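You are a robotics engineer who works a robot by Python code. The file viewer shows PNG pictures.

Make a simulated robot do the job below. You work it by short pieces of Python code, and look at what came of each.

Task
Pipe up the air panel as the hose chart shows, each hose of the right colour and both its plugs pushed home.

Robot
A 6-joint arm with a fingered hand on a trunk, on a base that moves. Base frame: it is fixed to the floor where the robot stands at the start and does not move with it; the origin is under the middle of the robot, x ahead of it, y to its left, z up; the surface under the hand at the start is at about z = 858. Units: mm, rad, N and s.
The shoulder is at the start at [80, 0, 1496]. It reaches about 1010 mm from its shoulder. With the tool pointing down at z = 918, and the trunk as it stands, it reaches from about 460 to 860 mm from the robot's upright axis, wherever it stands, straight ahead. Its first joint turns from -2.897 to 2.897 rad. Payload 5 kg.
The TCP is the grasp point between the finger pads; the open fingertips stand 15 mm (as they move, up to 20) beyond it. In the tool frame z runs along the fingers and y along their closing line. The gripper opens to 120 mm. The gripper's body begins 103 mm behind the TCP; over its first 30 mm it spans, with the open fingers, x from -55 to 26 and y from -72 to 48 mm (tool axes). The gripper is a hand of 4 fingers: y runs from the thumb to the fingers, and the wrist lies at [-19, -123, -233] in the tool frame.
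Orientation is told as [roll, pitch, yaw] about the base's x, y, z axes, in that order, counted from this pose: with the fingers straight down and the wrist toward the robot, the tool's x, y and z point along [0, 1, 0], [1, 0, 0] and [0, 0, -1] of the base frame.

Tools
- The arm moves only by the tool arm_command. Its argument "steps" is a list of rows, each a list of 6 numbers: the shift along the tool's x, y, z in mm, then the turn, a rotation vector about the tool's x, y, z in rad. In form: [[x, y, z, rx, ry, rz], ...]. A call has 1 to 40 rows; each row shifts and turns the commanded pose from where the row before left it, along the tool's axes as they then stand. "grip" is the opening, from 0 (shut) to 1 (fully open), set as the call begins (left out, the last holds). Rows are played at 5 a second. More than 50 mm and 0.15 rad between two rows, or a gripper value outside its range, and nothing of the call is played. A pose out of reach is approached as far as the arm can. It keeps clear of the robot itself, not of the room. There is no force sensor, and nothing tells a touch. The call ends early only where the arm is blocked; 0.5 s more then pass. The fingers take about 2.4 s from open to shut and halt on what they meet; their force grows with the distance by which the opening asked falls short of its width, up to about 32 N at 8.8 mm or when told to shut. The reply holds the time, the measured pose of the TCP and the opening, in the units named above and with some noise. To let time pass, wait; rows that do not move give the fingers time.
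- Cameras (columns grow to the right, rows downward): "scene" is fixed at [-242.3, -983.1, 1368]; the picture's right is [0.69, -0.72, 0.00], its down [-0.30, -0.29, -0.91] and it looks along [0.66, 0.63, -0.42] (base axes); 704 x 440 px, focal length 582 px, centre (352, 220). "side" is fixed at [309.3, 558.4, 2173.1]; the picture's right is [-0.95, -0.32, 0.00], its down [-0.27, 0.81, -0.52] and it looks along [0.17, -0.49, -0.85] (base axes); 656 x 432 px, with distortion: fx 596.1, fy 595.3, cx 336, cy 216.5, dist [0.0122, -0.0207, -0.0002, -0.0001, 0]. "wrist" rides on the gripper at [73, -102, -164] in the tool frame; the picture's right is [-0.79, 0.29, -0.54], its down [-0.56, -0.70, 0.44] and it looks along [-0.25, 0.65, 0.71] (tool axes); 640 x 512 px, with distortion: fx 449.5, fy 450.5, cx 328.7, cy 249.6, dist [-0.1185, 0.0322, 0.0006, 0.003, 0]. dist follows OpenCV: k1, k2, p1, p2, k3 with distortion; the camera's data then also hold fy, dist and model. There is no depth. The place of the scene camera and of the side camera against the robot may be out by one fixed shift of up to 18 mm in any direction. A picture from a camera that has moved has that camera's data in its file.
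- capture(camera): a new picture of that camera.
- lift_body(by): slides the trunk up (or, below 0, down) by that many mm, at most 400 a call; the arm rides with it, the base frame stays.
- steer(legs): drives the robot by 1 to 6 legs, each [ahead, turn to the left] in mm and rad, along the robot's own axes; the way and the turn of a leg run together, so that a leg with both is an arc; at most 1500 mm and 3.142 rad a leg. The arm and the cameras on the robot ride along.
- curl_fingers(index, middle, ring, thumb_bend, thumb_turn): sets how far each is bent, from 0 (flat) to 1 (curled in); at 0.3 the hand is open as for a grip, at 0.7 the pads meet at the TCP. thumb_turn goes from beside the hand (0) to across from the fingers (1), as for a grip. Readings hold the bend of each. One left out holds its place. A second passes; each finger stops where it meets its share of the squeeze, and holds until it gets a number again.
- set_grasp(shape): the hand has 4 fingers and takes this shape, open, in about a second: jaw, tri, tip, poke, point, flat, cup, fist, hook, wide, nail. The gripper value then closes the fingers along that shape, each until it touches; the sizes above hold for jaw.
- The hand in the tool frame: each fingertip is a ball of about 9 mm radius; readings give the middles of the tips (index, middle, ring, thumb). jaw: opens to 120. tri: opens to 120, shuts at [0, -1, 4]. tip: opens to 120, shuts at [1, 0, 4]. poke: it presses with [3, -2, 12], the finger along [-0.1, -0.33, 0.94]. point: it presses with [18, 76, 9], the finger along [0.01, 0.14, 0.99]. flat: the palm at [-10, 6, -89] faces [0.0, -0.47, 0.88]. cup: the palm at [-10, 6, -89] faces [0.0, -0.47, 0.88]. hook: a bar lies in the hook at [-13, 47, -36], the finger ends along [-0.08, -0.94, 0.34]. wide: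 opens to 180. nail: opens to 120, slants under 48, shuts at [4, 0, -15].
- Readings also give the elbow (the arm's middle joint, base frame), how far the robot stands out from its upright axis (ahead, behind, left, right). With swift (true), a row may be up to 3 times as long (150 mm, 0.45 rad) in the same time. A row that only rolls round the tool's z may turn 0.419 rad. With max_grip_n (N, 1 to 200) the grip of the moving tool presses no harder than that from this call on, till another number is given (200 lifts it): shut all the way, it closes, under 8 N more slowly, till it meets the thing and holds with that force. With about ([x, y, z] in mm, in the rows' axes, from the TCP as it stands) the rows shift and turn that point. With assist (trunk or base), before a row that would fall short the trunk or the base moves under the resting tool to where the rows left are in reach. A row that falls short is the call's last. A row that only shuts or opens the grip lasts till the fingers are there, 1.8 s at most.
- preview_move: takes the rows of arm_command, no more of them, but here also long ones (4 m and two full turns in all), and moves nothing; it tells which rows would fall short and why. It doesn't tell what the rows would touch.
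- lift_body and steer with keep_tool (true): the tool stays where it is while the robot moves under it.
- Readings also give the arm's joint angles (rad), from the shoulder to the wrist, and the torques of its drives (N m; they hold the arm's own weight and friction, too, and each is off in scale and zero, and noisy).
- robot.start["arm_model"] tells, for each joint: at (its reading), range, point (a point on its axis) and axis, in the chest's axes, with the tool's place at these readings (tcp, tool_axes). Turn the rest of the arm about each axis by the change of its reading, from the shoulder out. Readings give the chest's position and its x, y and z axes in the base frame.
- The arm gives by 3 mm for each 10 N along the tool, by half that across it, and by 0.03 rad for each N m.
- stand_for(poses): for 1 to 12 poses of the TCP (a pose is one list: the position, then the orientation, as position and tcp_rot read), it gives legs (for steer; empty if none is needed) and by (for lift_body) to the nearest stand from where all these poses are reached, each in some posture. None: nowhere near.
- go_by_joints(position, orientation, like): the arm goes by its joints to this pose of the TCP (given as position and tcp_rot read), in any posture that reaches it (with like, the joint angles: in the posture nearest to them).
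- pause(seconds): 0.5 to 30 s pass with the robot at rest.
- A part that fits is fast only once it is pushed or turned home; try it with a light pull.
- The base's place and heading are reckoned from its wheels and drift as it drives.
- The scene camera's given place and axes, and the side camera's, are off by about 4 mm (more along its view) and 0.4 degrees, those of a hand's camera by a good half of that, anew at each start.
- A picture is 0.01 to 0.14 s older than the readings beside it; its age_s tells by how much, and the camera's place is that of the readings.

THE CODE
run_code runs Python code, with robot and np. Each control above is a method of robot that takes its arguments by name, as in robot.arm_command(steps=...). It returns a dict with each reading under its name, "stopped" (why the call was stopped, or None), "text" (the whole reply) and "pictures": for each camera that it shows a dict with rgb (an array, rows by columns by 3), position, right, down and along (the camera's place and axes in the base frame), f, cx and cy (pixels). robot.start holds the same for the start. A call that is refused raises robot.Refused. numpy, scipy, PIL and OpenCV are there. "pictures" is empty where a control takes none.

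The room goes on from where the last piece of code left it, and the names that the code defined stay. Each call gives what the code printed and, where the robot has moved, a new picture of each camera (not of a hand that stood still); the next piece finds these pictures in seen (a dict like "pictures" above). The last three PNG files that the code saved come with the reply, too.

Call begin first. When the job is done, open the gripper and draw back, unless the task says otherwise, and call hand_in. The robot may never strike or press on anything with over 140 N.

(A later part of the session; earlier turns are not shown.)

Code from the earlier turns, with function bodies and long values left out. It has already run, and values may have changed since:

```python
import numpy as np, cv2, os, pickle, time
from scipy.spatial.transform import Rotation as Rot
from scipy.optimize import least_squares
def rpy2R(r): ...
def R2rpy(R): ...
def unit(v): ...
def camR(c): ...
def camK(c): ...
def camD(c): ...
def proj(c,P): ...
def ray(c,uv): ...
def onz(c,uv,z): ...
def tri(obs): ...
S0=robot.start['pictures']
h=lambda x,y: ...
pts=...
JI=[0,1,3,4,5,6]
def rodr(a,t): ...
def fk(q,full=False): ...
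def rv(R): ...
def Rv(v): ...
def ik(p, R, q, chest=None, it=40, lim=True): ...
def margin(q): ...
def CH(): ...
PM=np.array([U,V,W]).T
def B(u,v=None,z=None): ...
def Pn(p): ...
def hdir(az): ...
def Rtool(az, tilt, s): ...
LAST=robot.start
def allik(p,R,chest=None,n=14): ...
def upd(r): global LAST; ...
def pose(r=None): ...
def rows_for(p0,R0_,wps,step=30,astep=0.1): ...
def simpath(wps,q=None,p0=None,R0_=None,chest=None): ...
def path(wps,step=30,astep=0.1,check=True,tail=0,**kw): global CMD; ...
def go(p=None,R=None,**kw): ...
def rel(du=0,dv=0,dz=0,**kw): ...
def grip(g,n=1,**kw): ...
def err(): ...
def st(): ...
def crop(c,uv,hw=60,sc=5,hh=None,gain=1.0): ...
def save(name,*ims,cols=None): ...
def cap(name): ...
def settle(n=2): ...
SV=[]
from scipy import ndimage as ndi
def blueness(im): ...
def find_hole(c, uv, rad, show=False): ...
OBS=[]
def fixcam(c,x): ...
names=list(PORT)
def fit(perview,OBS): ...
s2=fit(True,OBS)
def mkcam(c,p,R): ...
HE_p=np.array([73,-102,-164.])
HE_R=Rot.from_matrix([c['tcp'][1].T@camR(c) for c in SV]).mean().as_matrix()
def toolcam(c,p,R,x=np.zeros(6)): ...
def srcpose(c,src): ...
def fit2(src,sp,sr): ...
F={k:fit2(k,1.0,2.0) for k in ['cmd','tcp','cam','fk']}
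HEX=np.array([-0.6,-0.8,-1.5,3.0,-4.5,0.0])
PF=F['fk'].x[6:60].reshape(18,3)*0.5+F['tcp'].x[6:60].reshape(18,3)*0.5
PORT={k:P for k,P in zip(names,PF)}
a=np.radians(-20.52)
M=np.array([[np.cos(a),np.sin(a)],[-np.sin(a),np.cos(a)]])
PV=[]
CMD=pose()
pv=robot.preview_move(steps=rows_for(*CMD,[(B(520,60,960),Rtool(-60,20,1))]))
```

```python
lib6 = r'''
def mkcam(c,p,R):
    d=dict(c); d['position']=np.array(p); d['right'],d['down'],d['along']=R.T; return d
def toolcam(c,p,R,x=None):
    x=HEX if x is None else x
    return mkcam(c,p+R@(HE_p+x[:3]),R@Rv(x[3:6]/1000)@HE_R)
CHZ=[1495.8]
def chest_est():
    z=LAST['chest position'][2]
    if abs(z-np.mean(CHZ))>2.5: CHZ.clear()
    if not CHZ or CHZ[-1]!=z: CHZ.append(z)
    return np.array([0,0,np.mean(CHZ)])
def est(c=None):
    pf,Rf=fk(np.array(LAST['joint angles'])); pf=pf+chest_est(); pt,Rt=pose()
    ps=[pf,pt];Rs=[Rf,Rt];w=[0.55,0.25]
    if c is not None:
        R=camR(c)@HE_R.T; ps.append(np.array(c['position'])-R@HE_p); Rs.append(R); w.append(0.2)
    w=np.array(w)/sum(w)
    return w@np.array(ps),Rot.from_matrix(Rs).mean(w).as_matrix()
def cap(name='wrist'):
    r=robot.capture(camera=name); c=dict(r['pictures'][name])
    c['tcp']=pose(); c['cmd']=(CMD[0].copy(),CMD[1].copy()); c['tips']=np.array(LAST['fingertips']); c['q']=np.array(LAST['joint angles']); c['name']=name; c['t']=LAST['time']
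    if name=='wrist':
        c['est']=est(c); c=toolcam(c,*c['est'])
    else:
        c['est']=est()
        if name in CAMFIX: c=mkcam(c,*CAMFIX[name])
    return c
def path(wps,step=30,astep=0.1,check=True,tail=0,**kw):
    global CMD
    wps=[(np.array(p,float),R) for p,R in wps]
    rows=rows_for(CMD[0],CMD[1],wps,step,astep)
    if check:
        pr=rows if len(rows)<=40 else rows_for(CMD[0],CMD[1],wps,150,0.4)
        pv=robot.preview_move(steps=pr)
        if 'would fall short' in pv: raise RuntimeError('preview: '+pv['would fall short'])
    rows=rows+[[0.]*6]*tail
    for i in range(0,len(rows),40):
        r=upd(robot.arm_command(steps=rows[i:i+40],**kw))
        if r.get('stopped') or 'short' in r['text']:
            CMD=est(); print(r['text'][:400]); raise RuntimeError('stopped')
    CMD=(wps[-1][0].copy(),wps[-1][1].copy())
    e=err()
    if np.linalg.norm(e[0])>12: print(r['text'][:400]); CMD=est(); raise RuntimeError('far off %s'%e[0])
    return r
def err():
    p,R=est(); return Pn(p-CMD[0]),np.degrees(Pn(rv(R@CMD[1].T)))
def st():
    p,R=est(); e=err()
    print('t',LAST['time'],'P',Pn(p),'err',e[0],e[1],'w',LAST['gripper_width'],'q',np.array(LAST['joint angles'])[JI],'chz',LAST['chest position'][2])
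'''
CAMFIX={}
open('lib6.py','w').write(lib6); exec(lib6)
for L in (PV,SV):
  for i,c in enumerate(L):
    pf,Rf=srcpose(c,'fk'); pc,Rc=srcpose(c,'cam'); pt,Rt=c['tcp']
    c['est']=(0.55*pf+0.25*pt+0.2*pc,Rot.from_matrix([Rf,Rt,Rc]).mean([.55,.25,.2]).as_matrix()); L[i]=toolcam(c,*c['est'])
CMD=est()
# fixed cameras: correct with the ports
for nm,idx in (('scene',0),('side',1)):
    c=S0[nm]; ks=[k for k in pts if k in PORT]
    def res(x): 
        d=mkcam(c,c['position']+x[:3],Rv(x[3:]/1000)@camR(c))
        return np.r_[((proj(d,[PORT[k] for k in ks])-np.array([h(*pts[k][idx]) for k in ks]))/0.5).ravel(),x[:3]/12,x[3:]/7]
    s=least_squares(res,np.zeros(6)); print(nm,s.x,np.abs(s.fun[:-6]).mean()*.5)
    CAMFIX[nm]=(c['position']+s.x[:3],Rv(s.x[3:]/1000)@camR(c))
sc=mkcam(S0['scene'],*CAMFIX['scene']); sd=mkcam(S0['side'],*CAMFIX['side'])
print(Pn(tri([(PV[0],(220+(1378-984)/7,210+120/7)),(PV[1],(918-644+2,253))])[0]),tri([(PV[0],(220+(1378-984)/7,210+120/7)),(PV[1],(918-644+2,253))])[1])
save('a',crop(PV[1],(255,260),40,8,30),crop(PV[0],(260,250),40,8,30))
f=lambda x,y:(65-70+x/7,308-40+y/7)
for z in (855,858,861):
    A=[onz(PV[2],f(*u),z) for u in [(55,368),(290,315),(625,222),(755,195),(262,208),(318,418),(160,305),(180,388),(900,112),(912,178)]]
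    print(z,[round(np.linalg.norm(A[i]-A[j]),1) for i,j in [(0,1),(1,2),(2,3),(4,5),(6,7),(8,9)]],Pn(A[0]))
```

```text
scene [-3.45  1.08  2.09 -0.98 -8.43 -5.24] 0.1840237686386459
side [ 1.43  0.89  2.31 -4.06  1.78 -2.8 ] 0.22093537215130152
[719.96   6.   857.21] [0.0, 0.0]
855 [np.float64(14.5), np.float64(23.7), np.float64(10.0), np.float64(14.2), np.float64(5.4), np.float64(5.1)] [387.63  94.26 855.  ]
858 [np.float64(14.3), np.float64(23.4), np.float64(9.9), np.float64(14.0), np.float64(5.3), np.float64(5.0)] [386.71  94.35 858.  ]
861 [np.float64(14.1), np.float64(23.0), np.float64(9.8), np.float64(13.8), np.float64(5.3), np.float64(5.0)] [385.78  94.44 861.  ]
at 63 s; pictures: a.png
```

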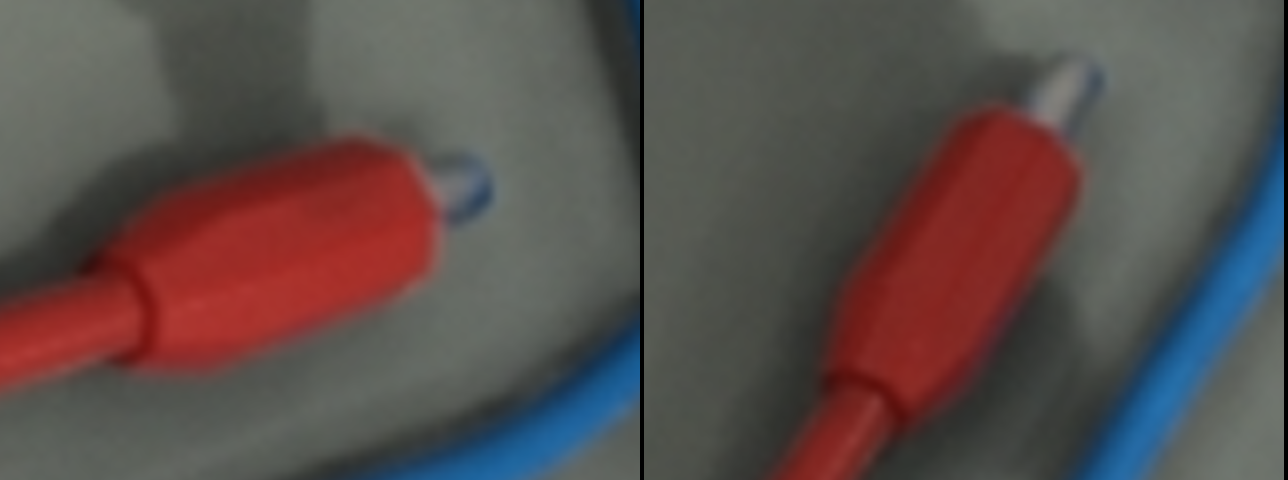

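```python
for k,(a,b) in {'k1a':((250,486),(272,503)),'k2a':((305,478),(327,494)),'k3a':((317,440),(338,461)),'k4a':((368,411),(393,429)),'b1a':((374,386),(400,404)),'b2a':((445,313),(469,333)),'b3a':((476,300),(503,316)),'ra':((601,396),(627,416)),'b4b':((423,504),(452,484)),'k1b':((609,766),(577,740))}.items():
    A=Pn(onz(sd,h(*a),857));Bb=Pn(onz(sd,h(*b),857)); print(k,A,round(np.degrees(np.arctan2(*(A-Bb)[[1,0]]))))
def feas(p,R,dz):
    ch=(np.array([0,0,1496.+dz]),np.eye(3)); az=np.arctan2(p[1],p[0]-80); best=None
    for q in ([-az,0.3,0,1.4,-0.8,-1.0,2.0],[-az,0.3,0,1.4,0.8,-1.0,-2.0],[-az,0.3,0,1.4,0.8,-1.0,0],[-az,0.3,0,1.4,-0.8,-1.0,0],[-az,0.6,0,1.0,0,-1.0,1.0],[-az,0.6,0,1.0,0,-1.0,-1.0]):
        q,e=ik(p,R,q,ch,it=30)
        if e<0.5 and abs(q[4])<1.7 and (best is None or margin(q)>margin(best)): best=q
        if best is not None and margin(best)>0.2: break
    if best is None: return None
    return best,fk(best,True)[2][2]+ch[0]
for nm,p,az,t_,s_ in [('k1a',B(950,395,860),-8,40,-1),('k4a',B(920,222,860),-5,40,-1),('b3a',B(930,0,860),-8,40,-1),('ra',B(700,10,860),-12,40,-1),('b4b',B(780,255,860),92,40,-1),('mid',B(550,150,860),90,40,-1),('mid',B(550,150,860),130,40,-1),('mid',B(550,150,860),10,40,-1),('P2IN',B(648,-486,920),-90,50,1),('P2IN',B(648,-486,920),-45,50,1),('P2IN',B(648,-486,920),-130,50,1),('4A',B(388,-421,925),-90,50,1),('1A',B(388,-271,925),-90,50,1),('1A',B(388,-271,925),-130,50,1),('REG',B(403,-93,925),-90,50,1),('REG',B(403,-93,925),-130,50,1)]:
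    for dz in (0,-100,-200,-300):
        f=feas(p,Rtool(az,t_,s_),dz)
        print(nm,az,dz,None if f is None else (f[0][JI],round(margin(f[0]),2),Pn(f[1]).round()))
```

```text
k1a [972.7  386.55 857.  ] 1
k2a [927.31 335.42 857.  ] 2
k3a [957.56 287.26 857.  ] -6
k4a [938.66 214.98 857.  ] 1
b1a [961.25 182.34 857.  ] 2
b2a [973.08  35.65 857.  ] -5
b3a [955.33  -7.72 857.  ] 3
ra [715.2    5.98 857.  ] -3
b4b [784.09 268.94 857.  ] 79
k1b [389.69 375.56 857.  ] -180
k1a -8 0 None
k1a -8 -100 None
k1a -8 -200 None
k1a -8 -300 None
k4a -5 0 None
k4a -5 -100 None
k4a -5 -200 None
k4a -5 -300 None
b3a -8 0 None
b3a -8 -100 None
b3a -8 -200 None
b3a -8 -300 (array([ 0.19,  1.08,  0.58, -0.85, -1.31,  2.2 ]), np.float64(0.54), array([ 447.,   89., 1037.]))
ra -12 0 (array([ 0.08,  0.37,  1.01, -0.94, -1.28,  2.54]), np.float64(0.46), array([ 251.,   77., 1130.]))
ra -12 -100 (array([ 0.08,  0.32,  1.37, -0.89, -1.47,  2.28]), np.float64(0.54), array([ 235.,   72., 1022.]))
ra -12 -200 (array([ 0.08,  0.36,  1.61, -0.88, -1.65,  2.07]), np.float64(0.36), array([249.,  76., 929.]))
ra -12 -300 (array([ 0.08,  0.46,  1.77, -0.92, -1.81,  1.87]), np.float64(0.2), array([283.,  86., 849.]))
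b4b 92 0 None
b4b 92 -100 (array([ 0.25,  0.57,  0.97,  0.67, -0.86,  0.04]), np.float64(0.94), array([ 326.,   53., 1074.]))
b4b 92 -200 (array([ 0.25,  0.57,  1.26,  0.56, -1.1 ,  0.24]), np.float64(0.91), array([326.,  53., 975.]))
b4b 92 -300 (array([ 0.25,  0.64,  1.44,  0.51, -1.31,  0.38]), np.float64(0.69), array([349.,  55., 894.]))
mid 90 0 (array([ 0.47, -0.05,  1.55,  0.79, -0.96, -0.17]), np.float64(1.01), array([  93.,   25., 1088.]))
mid 90 -100 (array([ 0.47, -0.06,  1.86,  0.68, -1.18,  0.06]), np.float64(0.71), array([ 90.,  26., 987.]))
mid 90 -200 (array([ 0.47,  0.01,  2.09,  0.63, -1.41,  0.25]), np.float64(0.48), array([116.,  23., 889.]))
mid 90 -300 (array([ 0.47,  0.15,  2.26,  0.62, -1.67,  0.43]), np.float64(0.31), array([173.,  16., 799.]))
mid 130 0 (array([ 0.52,  0.32,  1.08,  0.92, -1.47, -0.76]), np.float64(0.54), array([ 238.,   -0., 1122.]))
mid 130 -100 (array([ 0.52,  0.29,  1.43,  0.92, -1.66, -0.51]), np.float64(0.35), array([ 225.,    2., 1016.]))
mid 130 -200 (array([ 0.52,  0.33,  1.66,  0.96, -1.82, -0.28]), np.float64(0.18), array([240.,  -1., 923.]))
mid 130 -300 (array([ 0.52,  0.43,  1.82,  1.03, -1.97, -0.05]), np.float64(0.04), array([277.,  -7., 842.]))
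mid 10 0 (array([-0.29, -0.03,  1.53, -0.91, -1.33,  2.42]), np.float64(0.58), array([  96.,   43., 1088.]))
mid 10 -100 (array([-0.29, -0.04,  1.84, -0.88, -1.52,  2.19]), np.float64(0.49), array([ 93.,  41., 988.]))
mid 10 -200 (array([-0.29,  0.02,  2.07, -0.89, -1.71,  1.96]), np.float64(0.3), array([114.,  56., 890.]))
mid 10 -300 (array([-0.29,  0.16,  2.24, -0.95, -1.9 ,  1.71]), np.float64(0.11), array([159.,  90., 801.]))
P2IN -90 0 (array([ 1.01,  0.52,  0.94, -0.27, -0.44, -0.78]), np.float64(0.9), array([ 261., -116., 1162.]))
P2IN -90 -100 (array([ 1.01,  0.5 ,  1.27, -0.17, -0.75, -0.91]), np.float64(1.24), array([ 255., -112., 1056.]))
P2IN -90 -200 (array([ 1.01,  0.55,  1.47, -0.14, -1.  , -0.96]), np.float64(1.0), array([ 270., -123.,  970.]))
P2IN -90 -300 (array([ 1.01,  0.66,  1.59, -0.12, -1.23, -0.99]), np.float64(0.78), array([ 298., -144.,  899.]))
P2IN -45 0 (array([ 1.27,  0.69,  0.64,  1.07, -0.88, -2.55]), np.float64(0.45), array([ 250., -201., 1206.]))
P2IN -45 -100 (array([ 1.27,  0.61,  1.07,  0.87, -1.09, -2.19]), np.float64(0.81), array([ 236., -184., 1085.]))
P2IN -45 -200 (array([ 1.27,  0.65,  1.3 ,  0.79, -1.27, -1.98]), np.float64(0.74), array([ 243., -193.,  996.]))
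P2IN -45 -300 (array([ 1.27,  0.75,  1.42,  0.75, -1.43, -1.82]), np.float64(0.58), array([ 260., -215.,  924.]))
P2IN -130 0 None
P2IN -130 -100 (array([ 0.83,  0.82,  0.67, -0.99, -1.05,  0.22]), np.float64(0.64), array([ 363., -124., 1148.]))
P2IN -130 -200 (array([ 0.83,  0.81,  0.99, -0.88, -1.24, -0.05]), np.float64(0.77), array([ 360., -122., 1044.]))
P2IN -130 -300 (array([ 0.83,  0.89,  1.15, -0.83, -1.39, -0.22]), np.float64(0.62), array([ 376., -130.,  968.]))
4A -90 0 (array([ 1.33, -0.1 ,  1.79,  0.25, -0.68, -1.4 ]), np.float64(0.78), array([  74.,   29., 1087.]))
4A -90 -100 (array([ 1.33, -0.06,  2.05,  0.19, -0.97, -1.31]), np.float64(0.52), array([ 83.,  16., 987.]))
4A -90 -200 (array([ 1.33,  0.06,  2.24,  0.17, -1.28, -1.25]), np.float64(0.32), array([109., -24., 892.]))
4A -90 -300 (array([ 1.33,  0.26,  2.37,  0.16, -1.61, -1.19]), np.float64(0.19), array([154., -89., 812.]))
1A -90 0 (array([ 0.96, -0.37,  2.01, -0.27, -0.64, -0.79]), np.float64(0.55), array([ -15.,   90., 1102.]))
1A -90 -100 (array([ 0.96, -0.34,  2.29, -0.2 , -0.94, -0.89]), np.float64(0.28), array([ -5.,  84., 999.]))
1A -90 -200 (array([ 0.96, -0.21,  2.52, -0.16, -1.29, -0.96]), np.float64(0.05), array([ 37.,  54., 890.]))
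1A -90 -300 None
1A -130 0 (array([ 0.63, -0.1 ,  1.8 , -0.97, -1.33,  0.17]), np.float64(0.67), array([  71.,   28., 1087.]))
1A -130 -100 (array([ 0.63, -0.07,  2.05, -0.94, -1.51, -0.07]), np.float64(0.5), array([ 87.,  24., 987.]))
1A -130 -200 (array([ 0.63,  0.05,  2.25, -0.94, -1.69, -0.32]), np.float64(0.31), array([132.,  11., 892.]))
1A -130 -300 (array([ 0.63,  0.25,  2.38, -1.01, -1.88, -0.6 ]), np.float64(0.13), array([209., -11., 812.]))
REG -90 0 (array([ 0.13, -0.42,  2.05, -0.93, -1.13,  0.11]), np.float64(0.52), array([ -53.,   -1., 1109.]))
REG -90 -100 (array([ 0.13, -0.4 ,  2.33, -0.85, -1.32, -0.15]), np.float64(0.24), array([ -44.,    1., 1006.]))
REG -90 -200 (array([ 0.13, -0.27,  2.56, -0.81, -1.57, -0.42]), np.float64(0.0), array([  7.,  12., 893.]))
REG -90 -300 None
REG -130 0 (array([ 0.1 , -0.07,  1.76, -1.04, -1.78,  0.45]), np.float64(0.23), array([  84.,   30., 1087.]))
REG -130 -100 (array([ 0.1 , -0.03,  2.02, -1.12, -1.92,  0.18]), np.float64(0.09), array([ 99.,  33., 988.]))
REG -130 -200 None
REG -130 -300 None
at 63 s; pictures: none, as the robot has not moved
```

```python
lib7 = r'''
DIM=dict(r=6.85,Lb=24.0,Lt=10.0,rt=4.0,Lp=14.0,rp=2.9)
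def basis(a):
    a=unit(a); e1=unit(np.cross(a,[0.3,0.5,0.81]) if abs(a@unit([0.3,0.5,0.81]))<0.9 else np.cross(a,[1,0,0])); return e1,np.cross(a,e1)
def ringpts(S,a,s,r,n=24):
    e1,e2=basis(a); t=np.arange(n)*2*np.pi/n
    return S+a*s+r*(np.outer(np.cos(t),e1)+np.outer(np.sin(t),e2))
def plug_body(S,a,D=None):
    D=D or DIM
    return np.r_[ringpts(S,a,0,D['r']),ringpts(S,a,-D['Lb'],D['r']),ringpts(S,a,-D['Lb']-D['Lt'],D['rt'])]
def plug_pin(S,a,D=None):
    D=D or DIM; rp=D['rp']
    return np.r_[ringpts(S,a,0,rp),ringpts(S,a,D['Lp']-rp,rp),ringpts(S,a,D['Lp']-rp*0.3,rp*0.71),[S+a*D['Lp']]]
def hull(c,P):
    uv=proj(c,P); idx=cv2.convexHull(uv.astype(np.float32),returnPoints=False).ravel(); return idx,uv
def likeness(im,col):
    f=im.astype(np.float32); s=f.sum(2)+25
    if col=='blue': return np.clip((f[...,2]-f[...,0])/s/0.35,-0.2,1.1)
    if col=='red': return np.clip((f[...,0]-f[...,1])/s/0.45,-0.2,1.1)
    return np.clip((np.log(330)-np.log(s))/1.1,-0.4,1.3)
def edge_samples(c,S,a,D=None):
    D=D or DIM
    P=plug_body(S,a,D); idx,uv=hull(c,P); cen=uv[idx].mean(0); out=[]
    pin=cv2.convexHull(proj(c,plug_pin(S,a,D)).astype(np.float32))
    hose=cv2.convexHull(proj(c,np.r_[ringpts(S,a,-D['Lb']-D['Lt'],4.2),ringpts(S,a,-D['Lb']-D['Lt']-15,4.2)]).astype(np.float32))
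    for i,j in zip(idx,np.roll(idx,-1)):
        d=uv[j]-uv[i]; L=np.linalg.norm(d)
        if L<1e-3: continue
        n=np.array([d[1],-d[0]])/L
        if n@(uv[i]-cen)<0: n=-n
        m=int(max(1,round(L/2)))
        for t in (np.arange(m)+.5)/m:
            p=uv[i]+d*t
            if cv2.pointPolygonTest(hose,(float(p[0]),float(p[1])),True)>-0.5: continue
            out.append((i,j,t,n,min(1,L/m/2)))
    return out,uv
def fit_plug(cams,col,S,a,prior,rng_=(7,4,3,2.5),masks=None,fitD=False,thr=0.12):
    # prior(S,a)->residuals ; returns S,a,info
    S=np.array(S,float);a=unit(a); D=dict(DIM)
    Ls=[cv2.GaussianBlur(likeness(c['rgb'],col),(0,0),0.6) for c in cams]
    for R_ in rng_:
        data=[]
        for k,c in enumerate(cams):
            es,uv=edge_samples(c,S,a,D); ts=np.arange(-R_-1.5,R_+1.51,0.25)
            I=np.array([e[0] for e in es]);J=np.array([e[1] for e in es]);T=np.array([e[2] for e in es])[:,None];N=np.array([e[3] for e in es]);Wt=np.array([e[4] for e in es])
            p=uv[I]*(1-T)+uv[J]*T; X=p[:,None,:]+ts[None,:,None]*N[:,None,:]
            v=ndi.map_coordinates(Ls[k],[X[...,1],X[...,0]],order=1,mode='nearest')
            g=v[:,:-12]-v[:,12:]; g2=(v[:,4:-8]-v[:,8:-4]); tt=ts[6:-6]
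            sc_=np.minimum(g,g2*3)*0.3+g2
            b=(sc_*np.exp(-0.5*(tt/(R_*1.2))**2)).argmax(1); gb=g[np.arange(len(b)),b]
            q=p+tt[b][:,None]*N
            ok=(gb>thr)&(q[:,0]>2)&(q[:,0]<c['rgb'].shape[1]-3)&(q[:,1]>2)&(q[:,1]<c['rgb'].shape[0]-3)
            if masks is not None and masks[k] is not None:
                ok&=ndi.map_coordinates(masks[k].astype(float),[p[:,1],p[:,0]],order=0,mode='nearest')<0.5
            data.append((I[ok],J[ok],T[ok],N[ok],q[ok],np.sqrt(Wt[ok]*np.clip(gb[ok]/0.4,0,1)),len(es)))
        e1,e2=basis(a)
        def unp(x):
            D2=dict(D)
            if fitD:
                for n_,k_ in enumerate(['r','Lb','Lt','rt']): D2[k_]=D[k_]+x[5+n_]
            return S+x[:3],unit(a+e1*x[3]/30+e2*x[4]/30),D2
        def res(x):
            S2,a2,D2=unp(x); P=plug_body(S2,a2,D2); out=[]
            for c,(I,J,T,N,q,w,_) in zip(cams,data):
                uv=proj(c,P); r=((uv[I]*(1-T)+uv[J]*T-q)*N).sum(1)/0.6
                out.append(w*np.sign(r)*np.sqrt(2*np.log1p(r*r/2)))
            return np.r_[np.concatenate(out)*0.5,prior(S2,a2),x*1e-2]
        s=least_squares(res,np.zeros(9 if fitD else 5),diff_step=None,x_scale=1.0); S,a,D=unp(s.x)
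    n=sum(len(d[0]) for d in data)
    return S,a,dict(n=n,of=sum(d[6] for d in data),rms=round(float(np.sqrt((s.fun[:n]**2).mean())*1.2),2) if n else -1,D=D if fitD else None,pts=[d[4] for d in data])
def draw_plug(c,S,a,hw=50,sc=6,pts=None,gain=1.0,cen=None,extra=None):
    cen=proj(c,S-a*8)[0] if cen is None else np.array(cen,float); im=np.ascontiguousarray(crop(c,cen,hw,sc,gain=gain))
    f=lambda uv:np.round((np.array(uv)-cen+hw)*sc).astype(np.int32)
    for P in (plug_body(S,a),plug_pin(S,a)):
        idx,uv=hull(c,P); cv2.polylines(im,[f(uv[idx])],True,(255,255,0),1,cv2.LINE_AA)
    if pts is not None:
        for p in pts: cv2.circle(im,tuple(int(x) for x in f(p)),1,(255,0,255),-1)
    if extra is not None:
        for P in extra: cv2.drawMarker(im,tuple(int(x) for x in f(proj(c,P)[0])),(0,255,0),cv2.MARKER_CROSS,10,1)
    return im
ZP=856.5
def flat_prior(z=None,sz=0.5,sa=0.02):
    return lambda S,a:np.array([(S[2]-(ZP if z is None else z))/sz,a[2]/sa])
def azof(a):
    a=Pn(a); return float(np.degrees(np.arctan2(a[1],a[0])))
'''
open('lib7.py','w').write(lib7); exec(lib7)
S,a,inf=fit_plug(PV[:2],'red',B(706,6,857),hdir(-3),flat_prior(sz=5,sa=0.05),fitD=True); print(Pn(S),Pn(a),inf['n'],inf['of'],inf['rms'],inf['D'])
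ims=[draw_plug(c,S,a,40,6,p) for c,p in zip(PV[:2],inf['pts'])]
S,a,inf=fit_plug(PV[2:3],'blue',B(401,94,857),hdir(180),flat_prior(z=S[2]),fitD=True); print(Pn(S),Pn(a),inf['n'],inf['of'],inf['rms'],inf['D'])
ims.append(draw_plug(PV[2],S,a,60,4,inf['pts'][0]))
cs=[SV[i] for i in (1,2,3,4,10,11)]
S,a,inf=fit_plug(cs,'blue',B(757,-293,857),hdir(-88),flat_prior(sz=5,sa=0.05),rng_=(12,7,4,3,2.5),fitD=True); print(Pn(S),Pn(a),inf['n'],inf['of'],inf['rms'],inf['D'])
ims+=[draw_plug(c,S,a,40,6,p) for c,p in list(zip(cs,inf['pts']))[2:5]]
save('a',*ims,cols=3)
```

```text
[704.32   7.58 856.53] [ 1.   -0.06 -0.  ] 90 90 0.2 {'r': np.float64(6.465278766268455), 'Lb': np.float64(25.43323570946071), 'Lt': np.float64(-8.56037887340813), 'rt': np.float64(6.867952849351655), 'Lp': 14.0, 'rp': 2.9}
[401.56  92.36 856.53] [-0.99  0.1   0.  ] 80 80 0.32 {'r': np.float64(6.902150081385303), 'Lb': np.float64(23.308877409595326), 'Lt': np.float64(4.684837875949998), 'rt': np.float64(5.243473490927655), 'Lp': 14.0, 'rp': 2.9}
[ 761.08 -302.09  856.64] [ 0.1 -1.   0. ] 149 160 0.24 {'r': np.float64(6.761859526934378), 'Lb': np.float64(8.253536357631363), 'Lt': np.float64(1.055415846466662), 'rt': np.float64(6.85155219138337), 'Lp': 14.0, 'rp': 2.9}
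at 63 s; pictures: a.png
```

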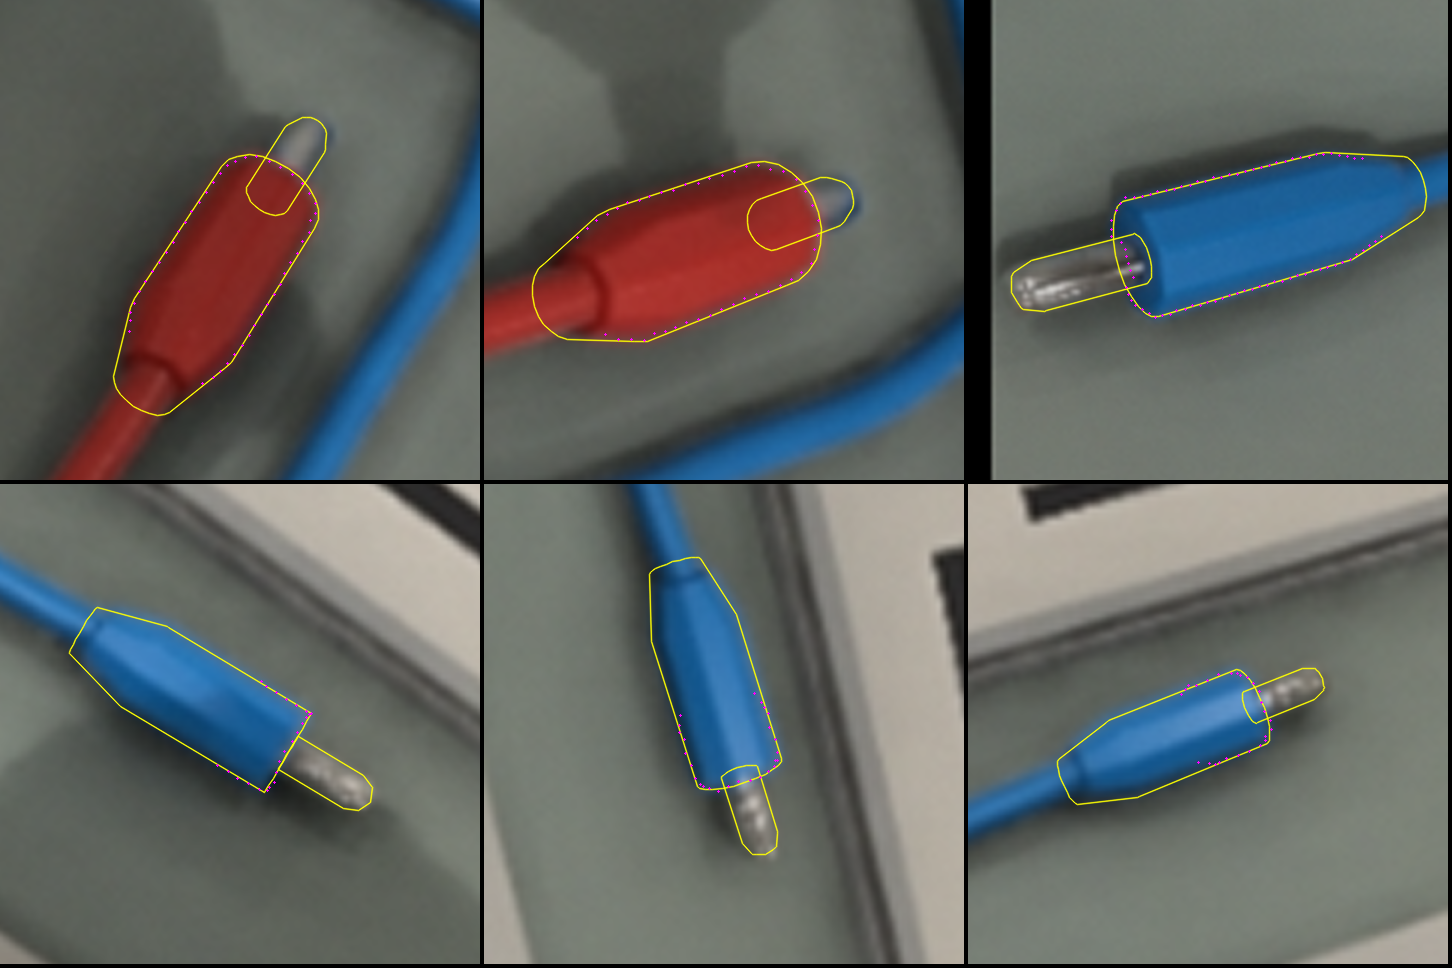

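```python
DIM.update(r=6.8,Lb=24.0,Lt=8.0,rt=4.3,Lp=14.0,rp=2.9)
lib8 = r'''
GP=np.array([1.2,-0.5,3.7])
def trunk(z):
    global CMD
    d=z-chest_est()[2]
    if abs(d)<8: return
    upd(robot.lift_body(by=float(d),keep_tool=True)); CHZ.clear(); settle(2); CMD=est()
def viewpose(G,R,off=(30,20,90)): return G-R@np.array(off,float),R
'''
open('lib8.py','w').write(lib8); exec(lib8)
go(B(580,60,1020),step=40); st()
trunk(1396); st(); print(LAST['text'])
G=B(784,269,856.5)-hdir(79)*27
R=Rtool(79,40,-1)
p,_=viewpose(G,R)
go(p+[0,0,80],R,step=40,astep=0.12); go(p,R); settle(); st()
c=cap()
S,a,inf=fit_plug([c],'blue',G+hdir(79)*13,hdir(79),flat_prior(),rng_=(12,7,4,3,2.5)); print(Pn(S),azof(a),inf['n'],inf['of'],inf['rms'])
save('a',draw_plug(c,S,a,60,5,inf['pts'][0]))
```

```text
t 64.1 P [ 580.24   59.64 1020.6 ] err [ 0.24 -0.36  0.6 ] [-0.02  0.2  -0.12] w 40.1 q [ 0.26  0.05  2.1  -0.02 -1.41 -0.57] chz 1496.7
numpy/_core/fromnumeric.py:3860: RuntimeWarning: Mean of empty slice.
  return _methods._mean(a, axis=axis, dtype=dtype,
numpy/_core/_methods.py:144: RuntimeWarning: invalid value encountered in scalar divide
  ret = ret.dtype.type(ret / rcount)
t 66.5 P [ 580.1    59.52 1020.24] err [0. 0. 0.] [0. 0. 0.] w 40.1 q [ 0.26  0.2   2.25 -0.02 -1.71 -0.58] chz 1397.4
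time: 66.5
position: [565.9, -142.4, 1020.2]
tcp_rot: [-0.391, 0.0, 0.175]
gripper_width: 40.1
shape: tip
bend: [0.55, 0.93, 0.95, 0.56, 1.0]
fingertips: [[0.6, 29.4, 5.4], [-12.2, -3.8, -56.3], [-32.6, -8.3, -64.2], [0.7, -31.2, 2.7]]
joint angles: [0.262, 0.197, 0.0, 2.253, -0.021, -1.709, -0.581]
joint torques: [-1.36, 11.84, 1.03, 8.04, 0.51, 1.76, 0.01]
elbow: [192.6, -31.4, 1005.8]
joints allow a turn about the tool's z of: [1.745, -0.524]
trunk travel left (down, up): [-675.0, 165.0]
robot x, y, heading: [2.6, -0.9, -0.002]
stands out: [620.0, 296.0, 338.0, 338.0]
chest position: [-0.3, -0.1, 1397.4]
chest axes: [[1.0, 0.0, -0.0001], [0.0, 1.0, 0.0], [0.0001, 0.0, 1.0]]
t 70.6 P [745.05 166.01 906.19] err [ 1.26 -0.95  0.03] [ 0.07 -0.12 -0.06] w 40.1 q [ 0.35  0.36  1.45  0.47 -1.01  0.35] chz 1397.4
[783.31 259.2  856.37] 82.6127294872003 59 59 0.34
at 71 s; pictures: scene, wrist, side, a.png
```

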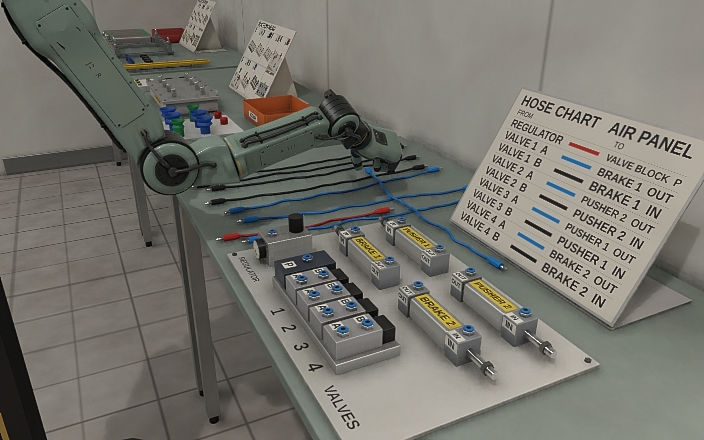

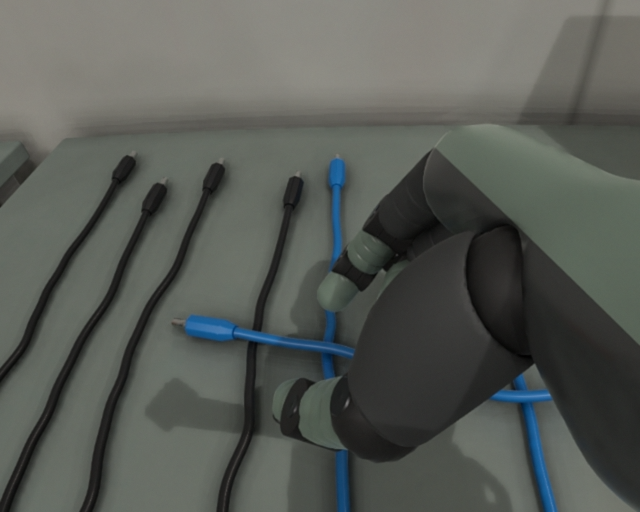

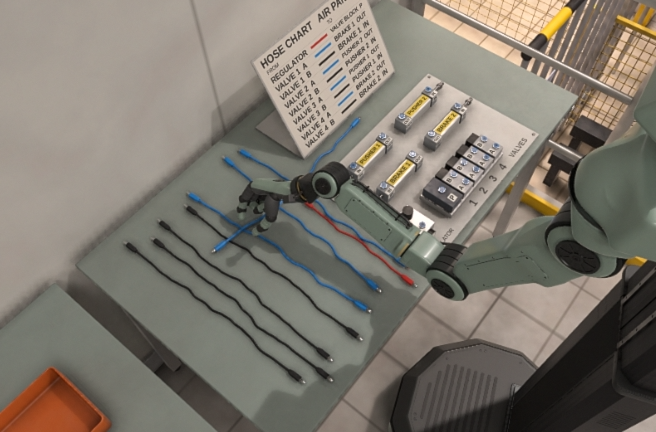

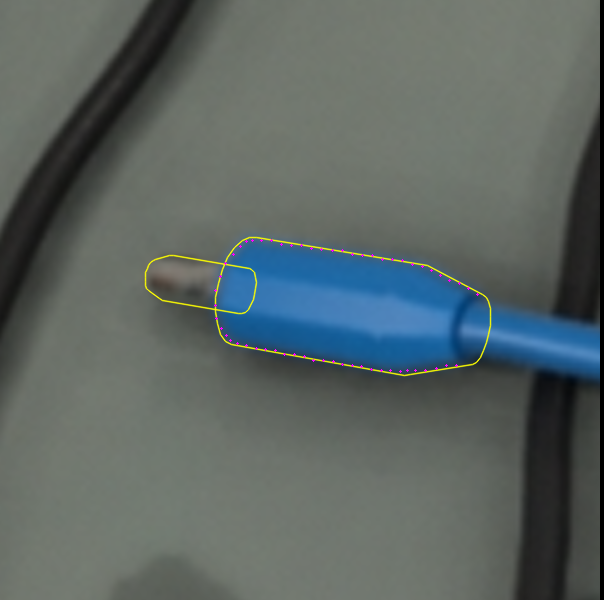

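```python
lib9 = r'''
def servo(p,R=None,tol=0.45,n=3,**kw):
    # bring the estimated pose to p (free air only)
    R=CMD[1] if R is None else R
    go(p,R,tail=1,**kw)
    for i in range(n):
        e=np.array(p)-est()[0]
        if np.linalg.norm(e)<tol: break
        go(CMD[0]+np.clip(e,-3,3)*0.9,R,check=False,tail=1)
    return Pn(est()[0]-p)
def torq(n=4):
    T=[]
    for i in range(n): T.append(settle(1)['joint torques'])
    return np.mean(T,0)
def force(T,T0):
    p,R,pts,axs=fk(np.array(LAST['joint angles']),True)
    J=np.cross(axs,p-pts)/1000; w=1/np.array([.27,.46,.24,.08,.05,.06])
    return Pn(-np.linalg.lstsq(J*w[:,None],(T-T0)[JI]*w,rcond=None)[0])
def tips():
    t=np.array(LAST['fingertips']); return t[0],t[3]
'''
open('lib9.py','w').write(lib9); exec(lib9)
R=Rtool(azof(a),40,-1); G=S-a*13; G[2]=859.5
p=G-R@GP
grip(0.28)
print(servo(p+[0,0,20],R)); T0=torq()
c1=cap()
for dz in (10,5,2,0):
    go(CMD[0]+[0,0,(p[2]+dz)-est()[0][2]],tail=1,check=False); print(dz,Pn(est()[0]-p),force(torq(),T0),LAST['fingertips'])
c2=cap(); cs=cap('scene')
save('a',draw_plug(c1,S,a,80,3),draw_plug(c2,S,a,80,3),crop(cs,proj(cs,G)[0],40,6))
```

```text
[-0.71  0.03  0.49]
10 [-0.12 -0.59 10.33] [-0.63 -0.77  0.74] [[1.4, 24.7, 5.4], [-11.7, -3.6, -55.6], [-33.0, -8.2, -65.0], [0.2, -26.7, 3.9]]
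5 [0.73 0.39 6.11] [-0.27 -0.66  0.27] [[1.4, 24.7, 5.4], [-11.7, -3.6, -55.6], [-33.0, -8.2, -65.0], [0.2, -26.7, 3.9]]
2 [0.87 0.31 4.09] [-0.97 -0.44  3.14] [[1.4, 24.7, 5.4], [-11.7, -3.6, -55.6], [-33.0, -8.2, -65.0], [0.1, -27.0, 2.9]]
0 [ 0.42 -0.31  2.68] [-2.41  0.09 10.79] [[0.6, 25.0, 5.5], [-11.7, -3.6, -55.6], [-33.0, -8.2, -65.0], [0.0, -27.8, 4.0]]
at 84 s; pictures: scene, wrist, side, a.png
```

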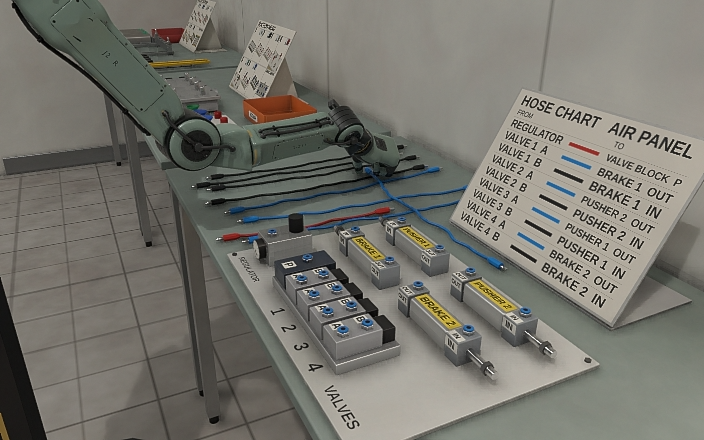

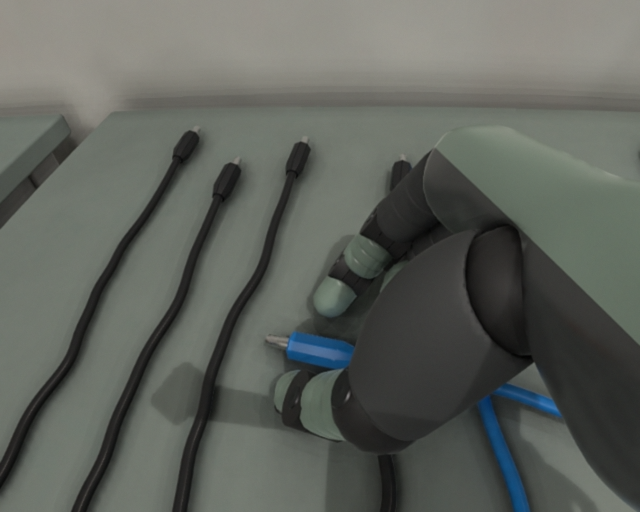

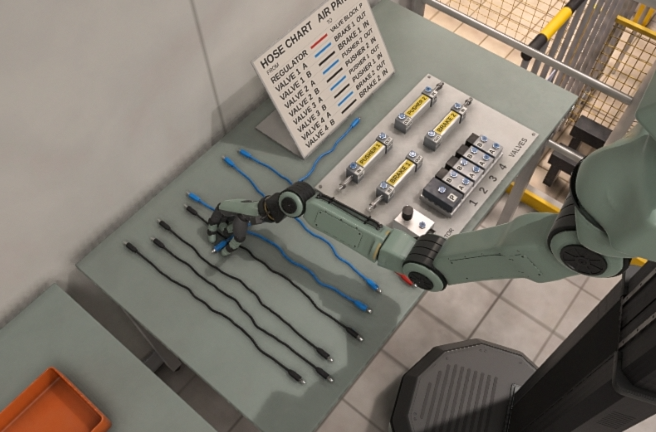

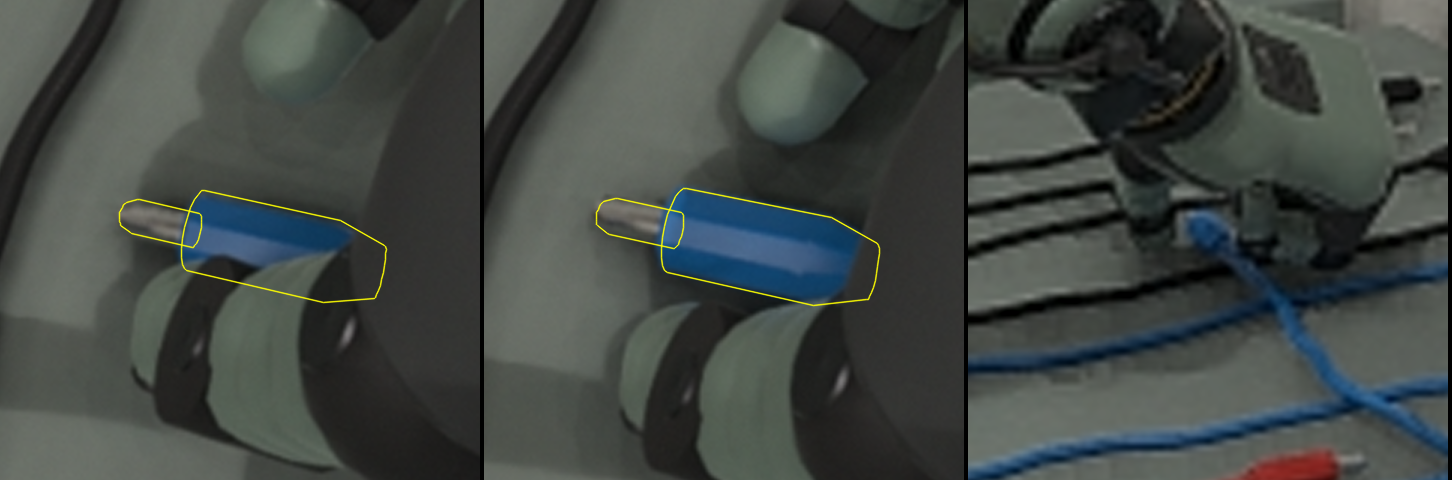

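```python
print(Pn(c2['tcp'][0]),Pn(fk(c2['q'])[0]+chest_est()),Pn(c2['cmd'][0]),Pn(p))
def draw_tips(im,c,cen,hw,sc,T=None):
    p_,R_=c['est']
    for t in (c['tips'][[0,3]] if T is None else T):
        P=p_+R_@t; uv=proj(c,P)[0]; r=9*450/((P-c['position'])@c['along'])
        cv2.circle(im,tuple(np.round((uv-cen+hw)*sc).astype(int).tolist()),int(r*sc),(255,0,0),1,cv2.LINE_AA)
    return im
cen=np.array([315,350.])
im0=draw_tips(draw_plug(c2,S,a,70,4,cen=cen),c2,cen,70,4)
rel(dz=2.5,check=False,tail=1); print(force(torq(),T0),Pn(est()[0]-p))
r=grip(0.0,max_grip_n=15); settle(3); print(LAST['gripper_width'],LAST['fingertips'],LAST['bend'],force(torq(),T0))
c3=cap()
r=grip(0.0,max_grip_n=200); settle(3); print(LAST['gripper_width'],LAST['fingertips'],LAST['bend'],force(torq(),T0))
rel(dz=40,step=10,tail=2); print(LAST['gripper_width'],LAST['fingertips'])
c4=cap()
save('a',im0,draw_tips(draw_plug(c3,S,a,70,4,cen=cen),c3,cen,70,4),draw_tips(crop(c4,cen,70,4),c4,cen,70,4))
```

```text
[782.34 243.67 866.3 ] [782.33 244.28 864.06] [781.34 242.78 859.42] [781.71 242.97 861.56]
[-0.75  1.19  7.27] [0.62 0.38 3.4 ]
1.9 [[1.8, 7.9, 5.5], [-11.5, -2.0, -69.7], [-33.0, -5.4, -77.6], [1.5, -15.7, 4.4]] [0.67, 1.0, 1.0, 0.67, 1.0] [-0.43 -0.49  4.79]
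0.6 [[2.5, 6.9, 5.0], [-11.6, -3.4, -69.2], [-33.0, -4.8, -76.5], [1.7, -15.0, 3.6]] [0.7, 1.0, 1.0, 0.67, 1.0] [-0.38 -0.92  5.87]
0.1 [[4.2, 0.3, 3.9], [-11.2, -1.9, -69.3], [-33.6, -5.1, -78.6], [1.0, -9.0, 1.6]]
at 94 s; pictures: scene, wrist, side, a.png
```

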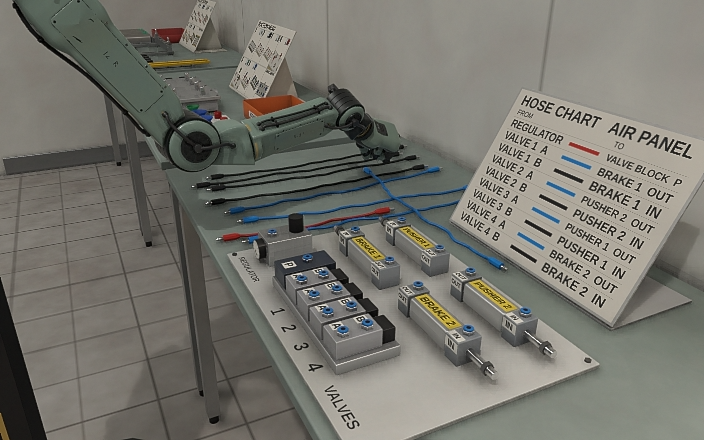

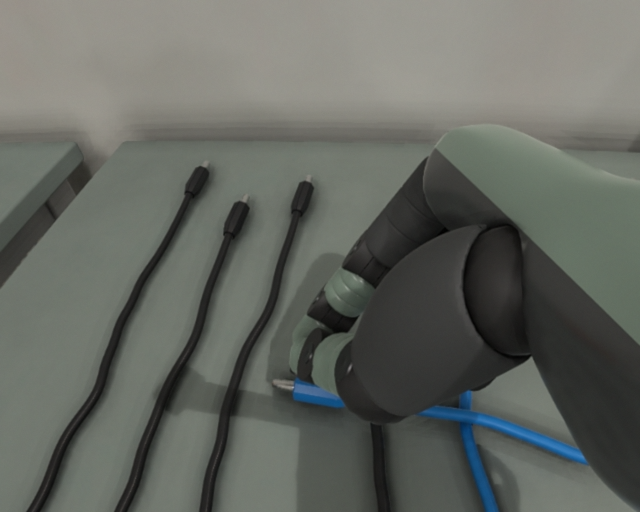

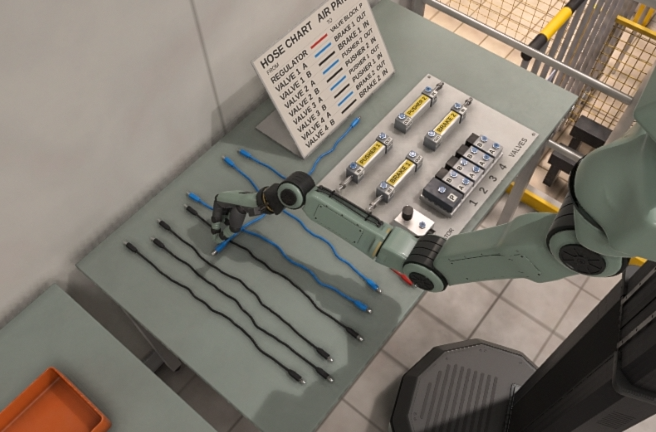

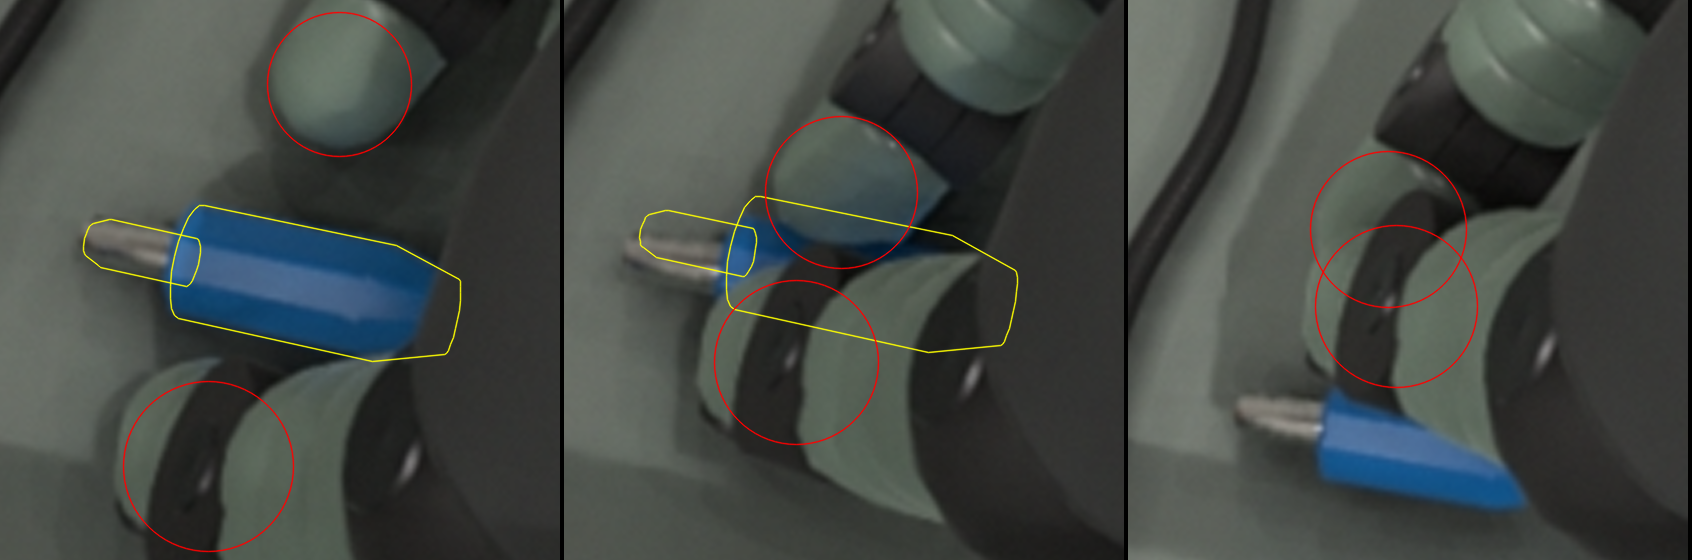

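```python
lib10 = r'''
def topview(c,u0=290,u1=1030,v0=-640,v1=470,z=854,sc=1.2,grid=True,gain=1.0,gs=100):
    # up = +u, left = +v
    vs=v1-np.arange(int((v1-v0)*sc))/sc; us=u1-np.arange(int((u1-u0)*sc))/sc
    VV,UU=np.meshgrid(vs,us); P=np.stack([UU.ravel(),VV.ravel(),np.full(UU.size,float(z))],1)@PM.T
    uv=proj(c,P); X=(P-c['position'])@camR(c); bad=(X[:,2]<20)|(np.hypot(X[:,0],X[:,1])>1.15*X[:,2]); uv[bad]=-50
    uv=uv.reshape(*UU.shape,2).astype(np.float32)
    im=np.clip(cv2.remap(c['rgb'],uv[...,0],uv[...,1],cv2.INTER_CUBIC)*gain,0,255).astype(np.uint8)
    if grid:
        for u in range(int(np.ceil(u0/gs))*gs,u1+1,gs):
            cv2.putText(im,str(u),(2,int((u1-u)*sc)+4),0,0.4,(255,255,0),1,cv2.LINE_AA)
            for v in range(int(np.ceil(v0/gs))*gs,v1+1,gs): cv2.drawMarker(im,(int((v1-v)*sc),int((u1-u)*sc)),(255,255,0),cv2.MARKER_CROSS,5,1)
        for v in range(int(np.ceil(v0/gs))*gs,v1+1,gs): cv2.putText(im,str(v),(int((v1-v)*sc)-12,12),0,0.4,(255,255,0),1,cv2.LINE_AA)
    return im
'''
open('lib10.py','w').write(lib10); exec(lib10)
save('a',topview(sd,v0=-800,sc=1.1))
```

```text
at 94 s; pictures: a.png
```

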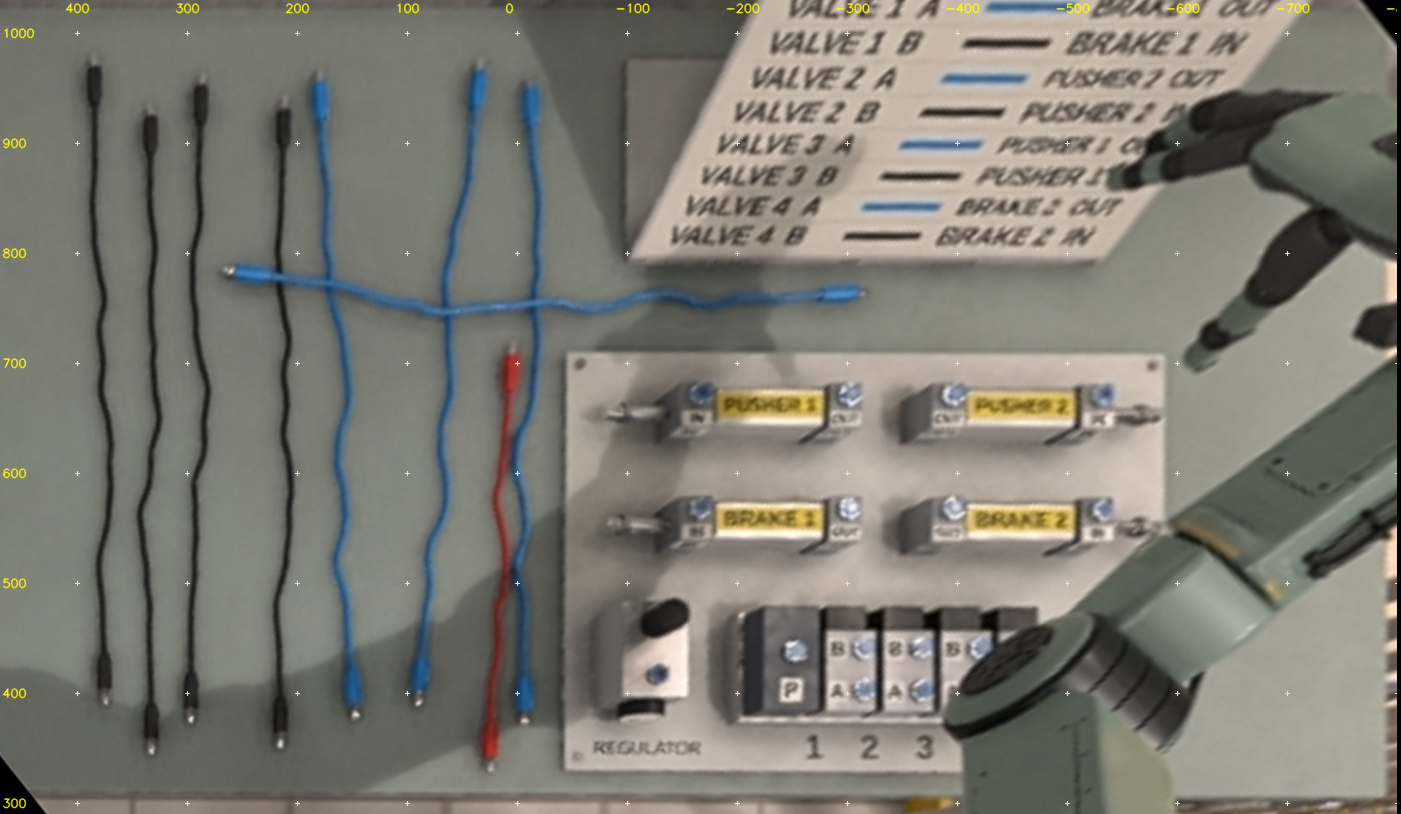

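```python
def touch(z0=872,zmin=856,fmax=5,step=1.0):
    servo(np.r_[CMD[0][:2],z0+3],tol=1); rel(dz=-3,check=False,tail=1); T0=torq(4); out=[]
    while CMD[0][2]>zmin:
        rel(dz=-step,check=False); f=force(torq(2),T0)
        out.append((CMD[0][2],fk(np.array(LAST['joint angles']))[0][2]+chest_est()[2],LAST['position'][2],f[2],*tips()[0][1:],*tips()[1][1:]))
        if f[2]>fmax: break
    return np.array(out)
grip(0.12)
go(B(690,125,900),Rtool(80,40,-1))
for t_ in (40,20,0):
    go(B(690,125,890),Rtool(80,t_,-1))
    o=touch(z0=870); print(t_,LAST['fingertips'],'\n',o[-7:])
    rel(dz=25)
```

```text
40 [[1.9, 15.8, 5.6], [-11.5, -4.4, -56.0], [-33.5, -9.3, -66.2], [-0.7, -16.9, 4.3]] 
 [[867.84 868.4  868.2   -0.22  15.8    5.6  -17.6    3.5 ]
 [866.84 867.45 866.4   -0.02  15.8    5.6  -17.6    3.5 ]
 [865.84 865.9  865.1   -0.92  15.8    5.6  -17.6    3.5 ]
 [864.84 865.9  865.1    0.34  15.8    5.6  -17.6    3.5 ]
 [863.84 865.81 865.7    1.73  15.8    5.6  -17.2    3.8 ]
 [862.84 866.04 865.5    2.69  15.8    5.6  -17.3    3.5 ]
 [861.84 864.31 865.6    5.23  15.8    5.6  -16.9    4.3 ]]
20 [[2.2, 16.1, 4.6], [-10.5, -5.1, -54.3], [-33.7, -8.7, -65.9], [0.6, -16.9, 3.4]] 
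 [[868.   868.13 868.3   -0.66  15.8    5.6  -17.     2.9 ]
 [867.   867.47 866.9   -0.04  15.8    5.6  -17.     2.9 ]
 [866.   867.47 867.    -0.52  15.8    5.6  -17.     2.9 ]
 [865.   867.22 867.1    0.54  15.8    5.6  -17.2    3.6 ]
 [864.   865.2  866.1    0.5   14.4    4.5  -15.7    3.4 ]
 [863.   866.5  866.2    4.2   16.1    4.6  -18.9    3.8 ]
 [862.   866.5  866.7    5.35  16.1    4.6  -16.9    3.4 ]]
0 [[2.2, 16.1, 4.6], [-10.5, -5.1, -54.3], [-33.7, -8.7, -65.9], [0.1, -16.9, 4.5]] 
 [[868.71 869.19 869.7   -1.22  16.1    4.6  -16.5    4.2 ]
 [867.71 868.2  867.6   -1.07  16.1    4.6  -16.5    4.2 ]
 [866.71 867.31 867.5   -0.34  16.1    4.6  -16.5    4.2 ]
 [865.71 866.47 865.9   -0.62  16.1    4.6  -16.5    4.2 ]
 [864.71 865.8  865.6    1.07  16.1    4.6  -16.5    4.2 ]
 [863.71 865.97 865.5    3.87  16.1    4.6  -16.5    4.2 ]
 [862.71 865.3  865.7    5.57  16.1    4.6  -16.9    4.5 ]]
at 140 s; pictures: scene, wrist, side
```

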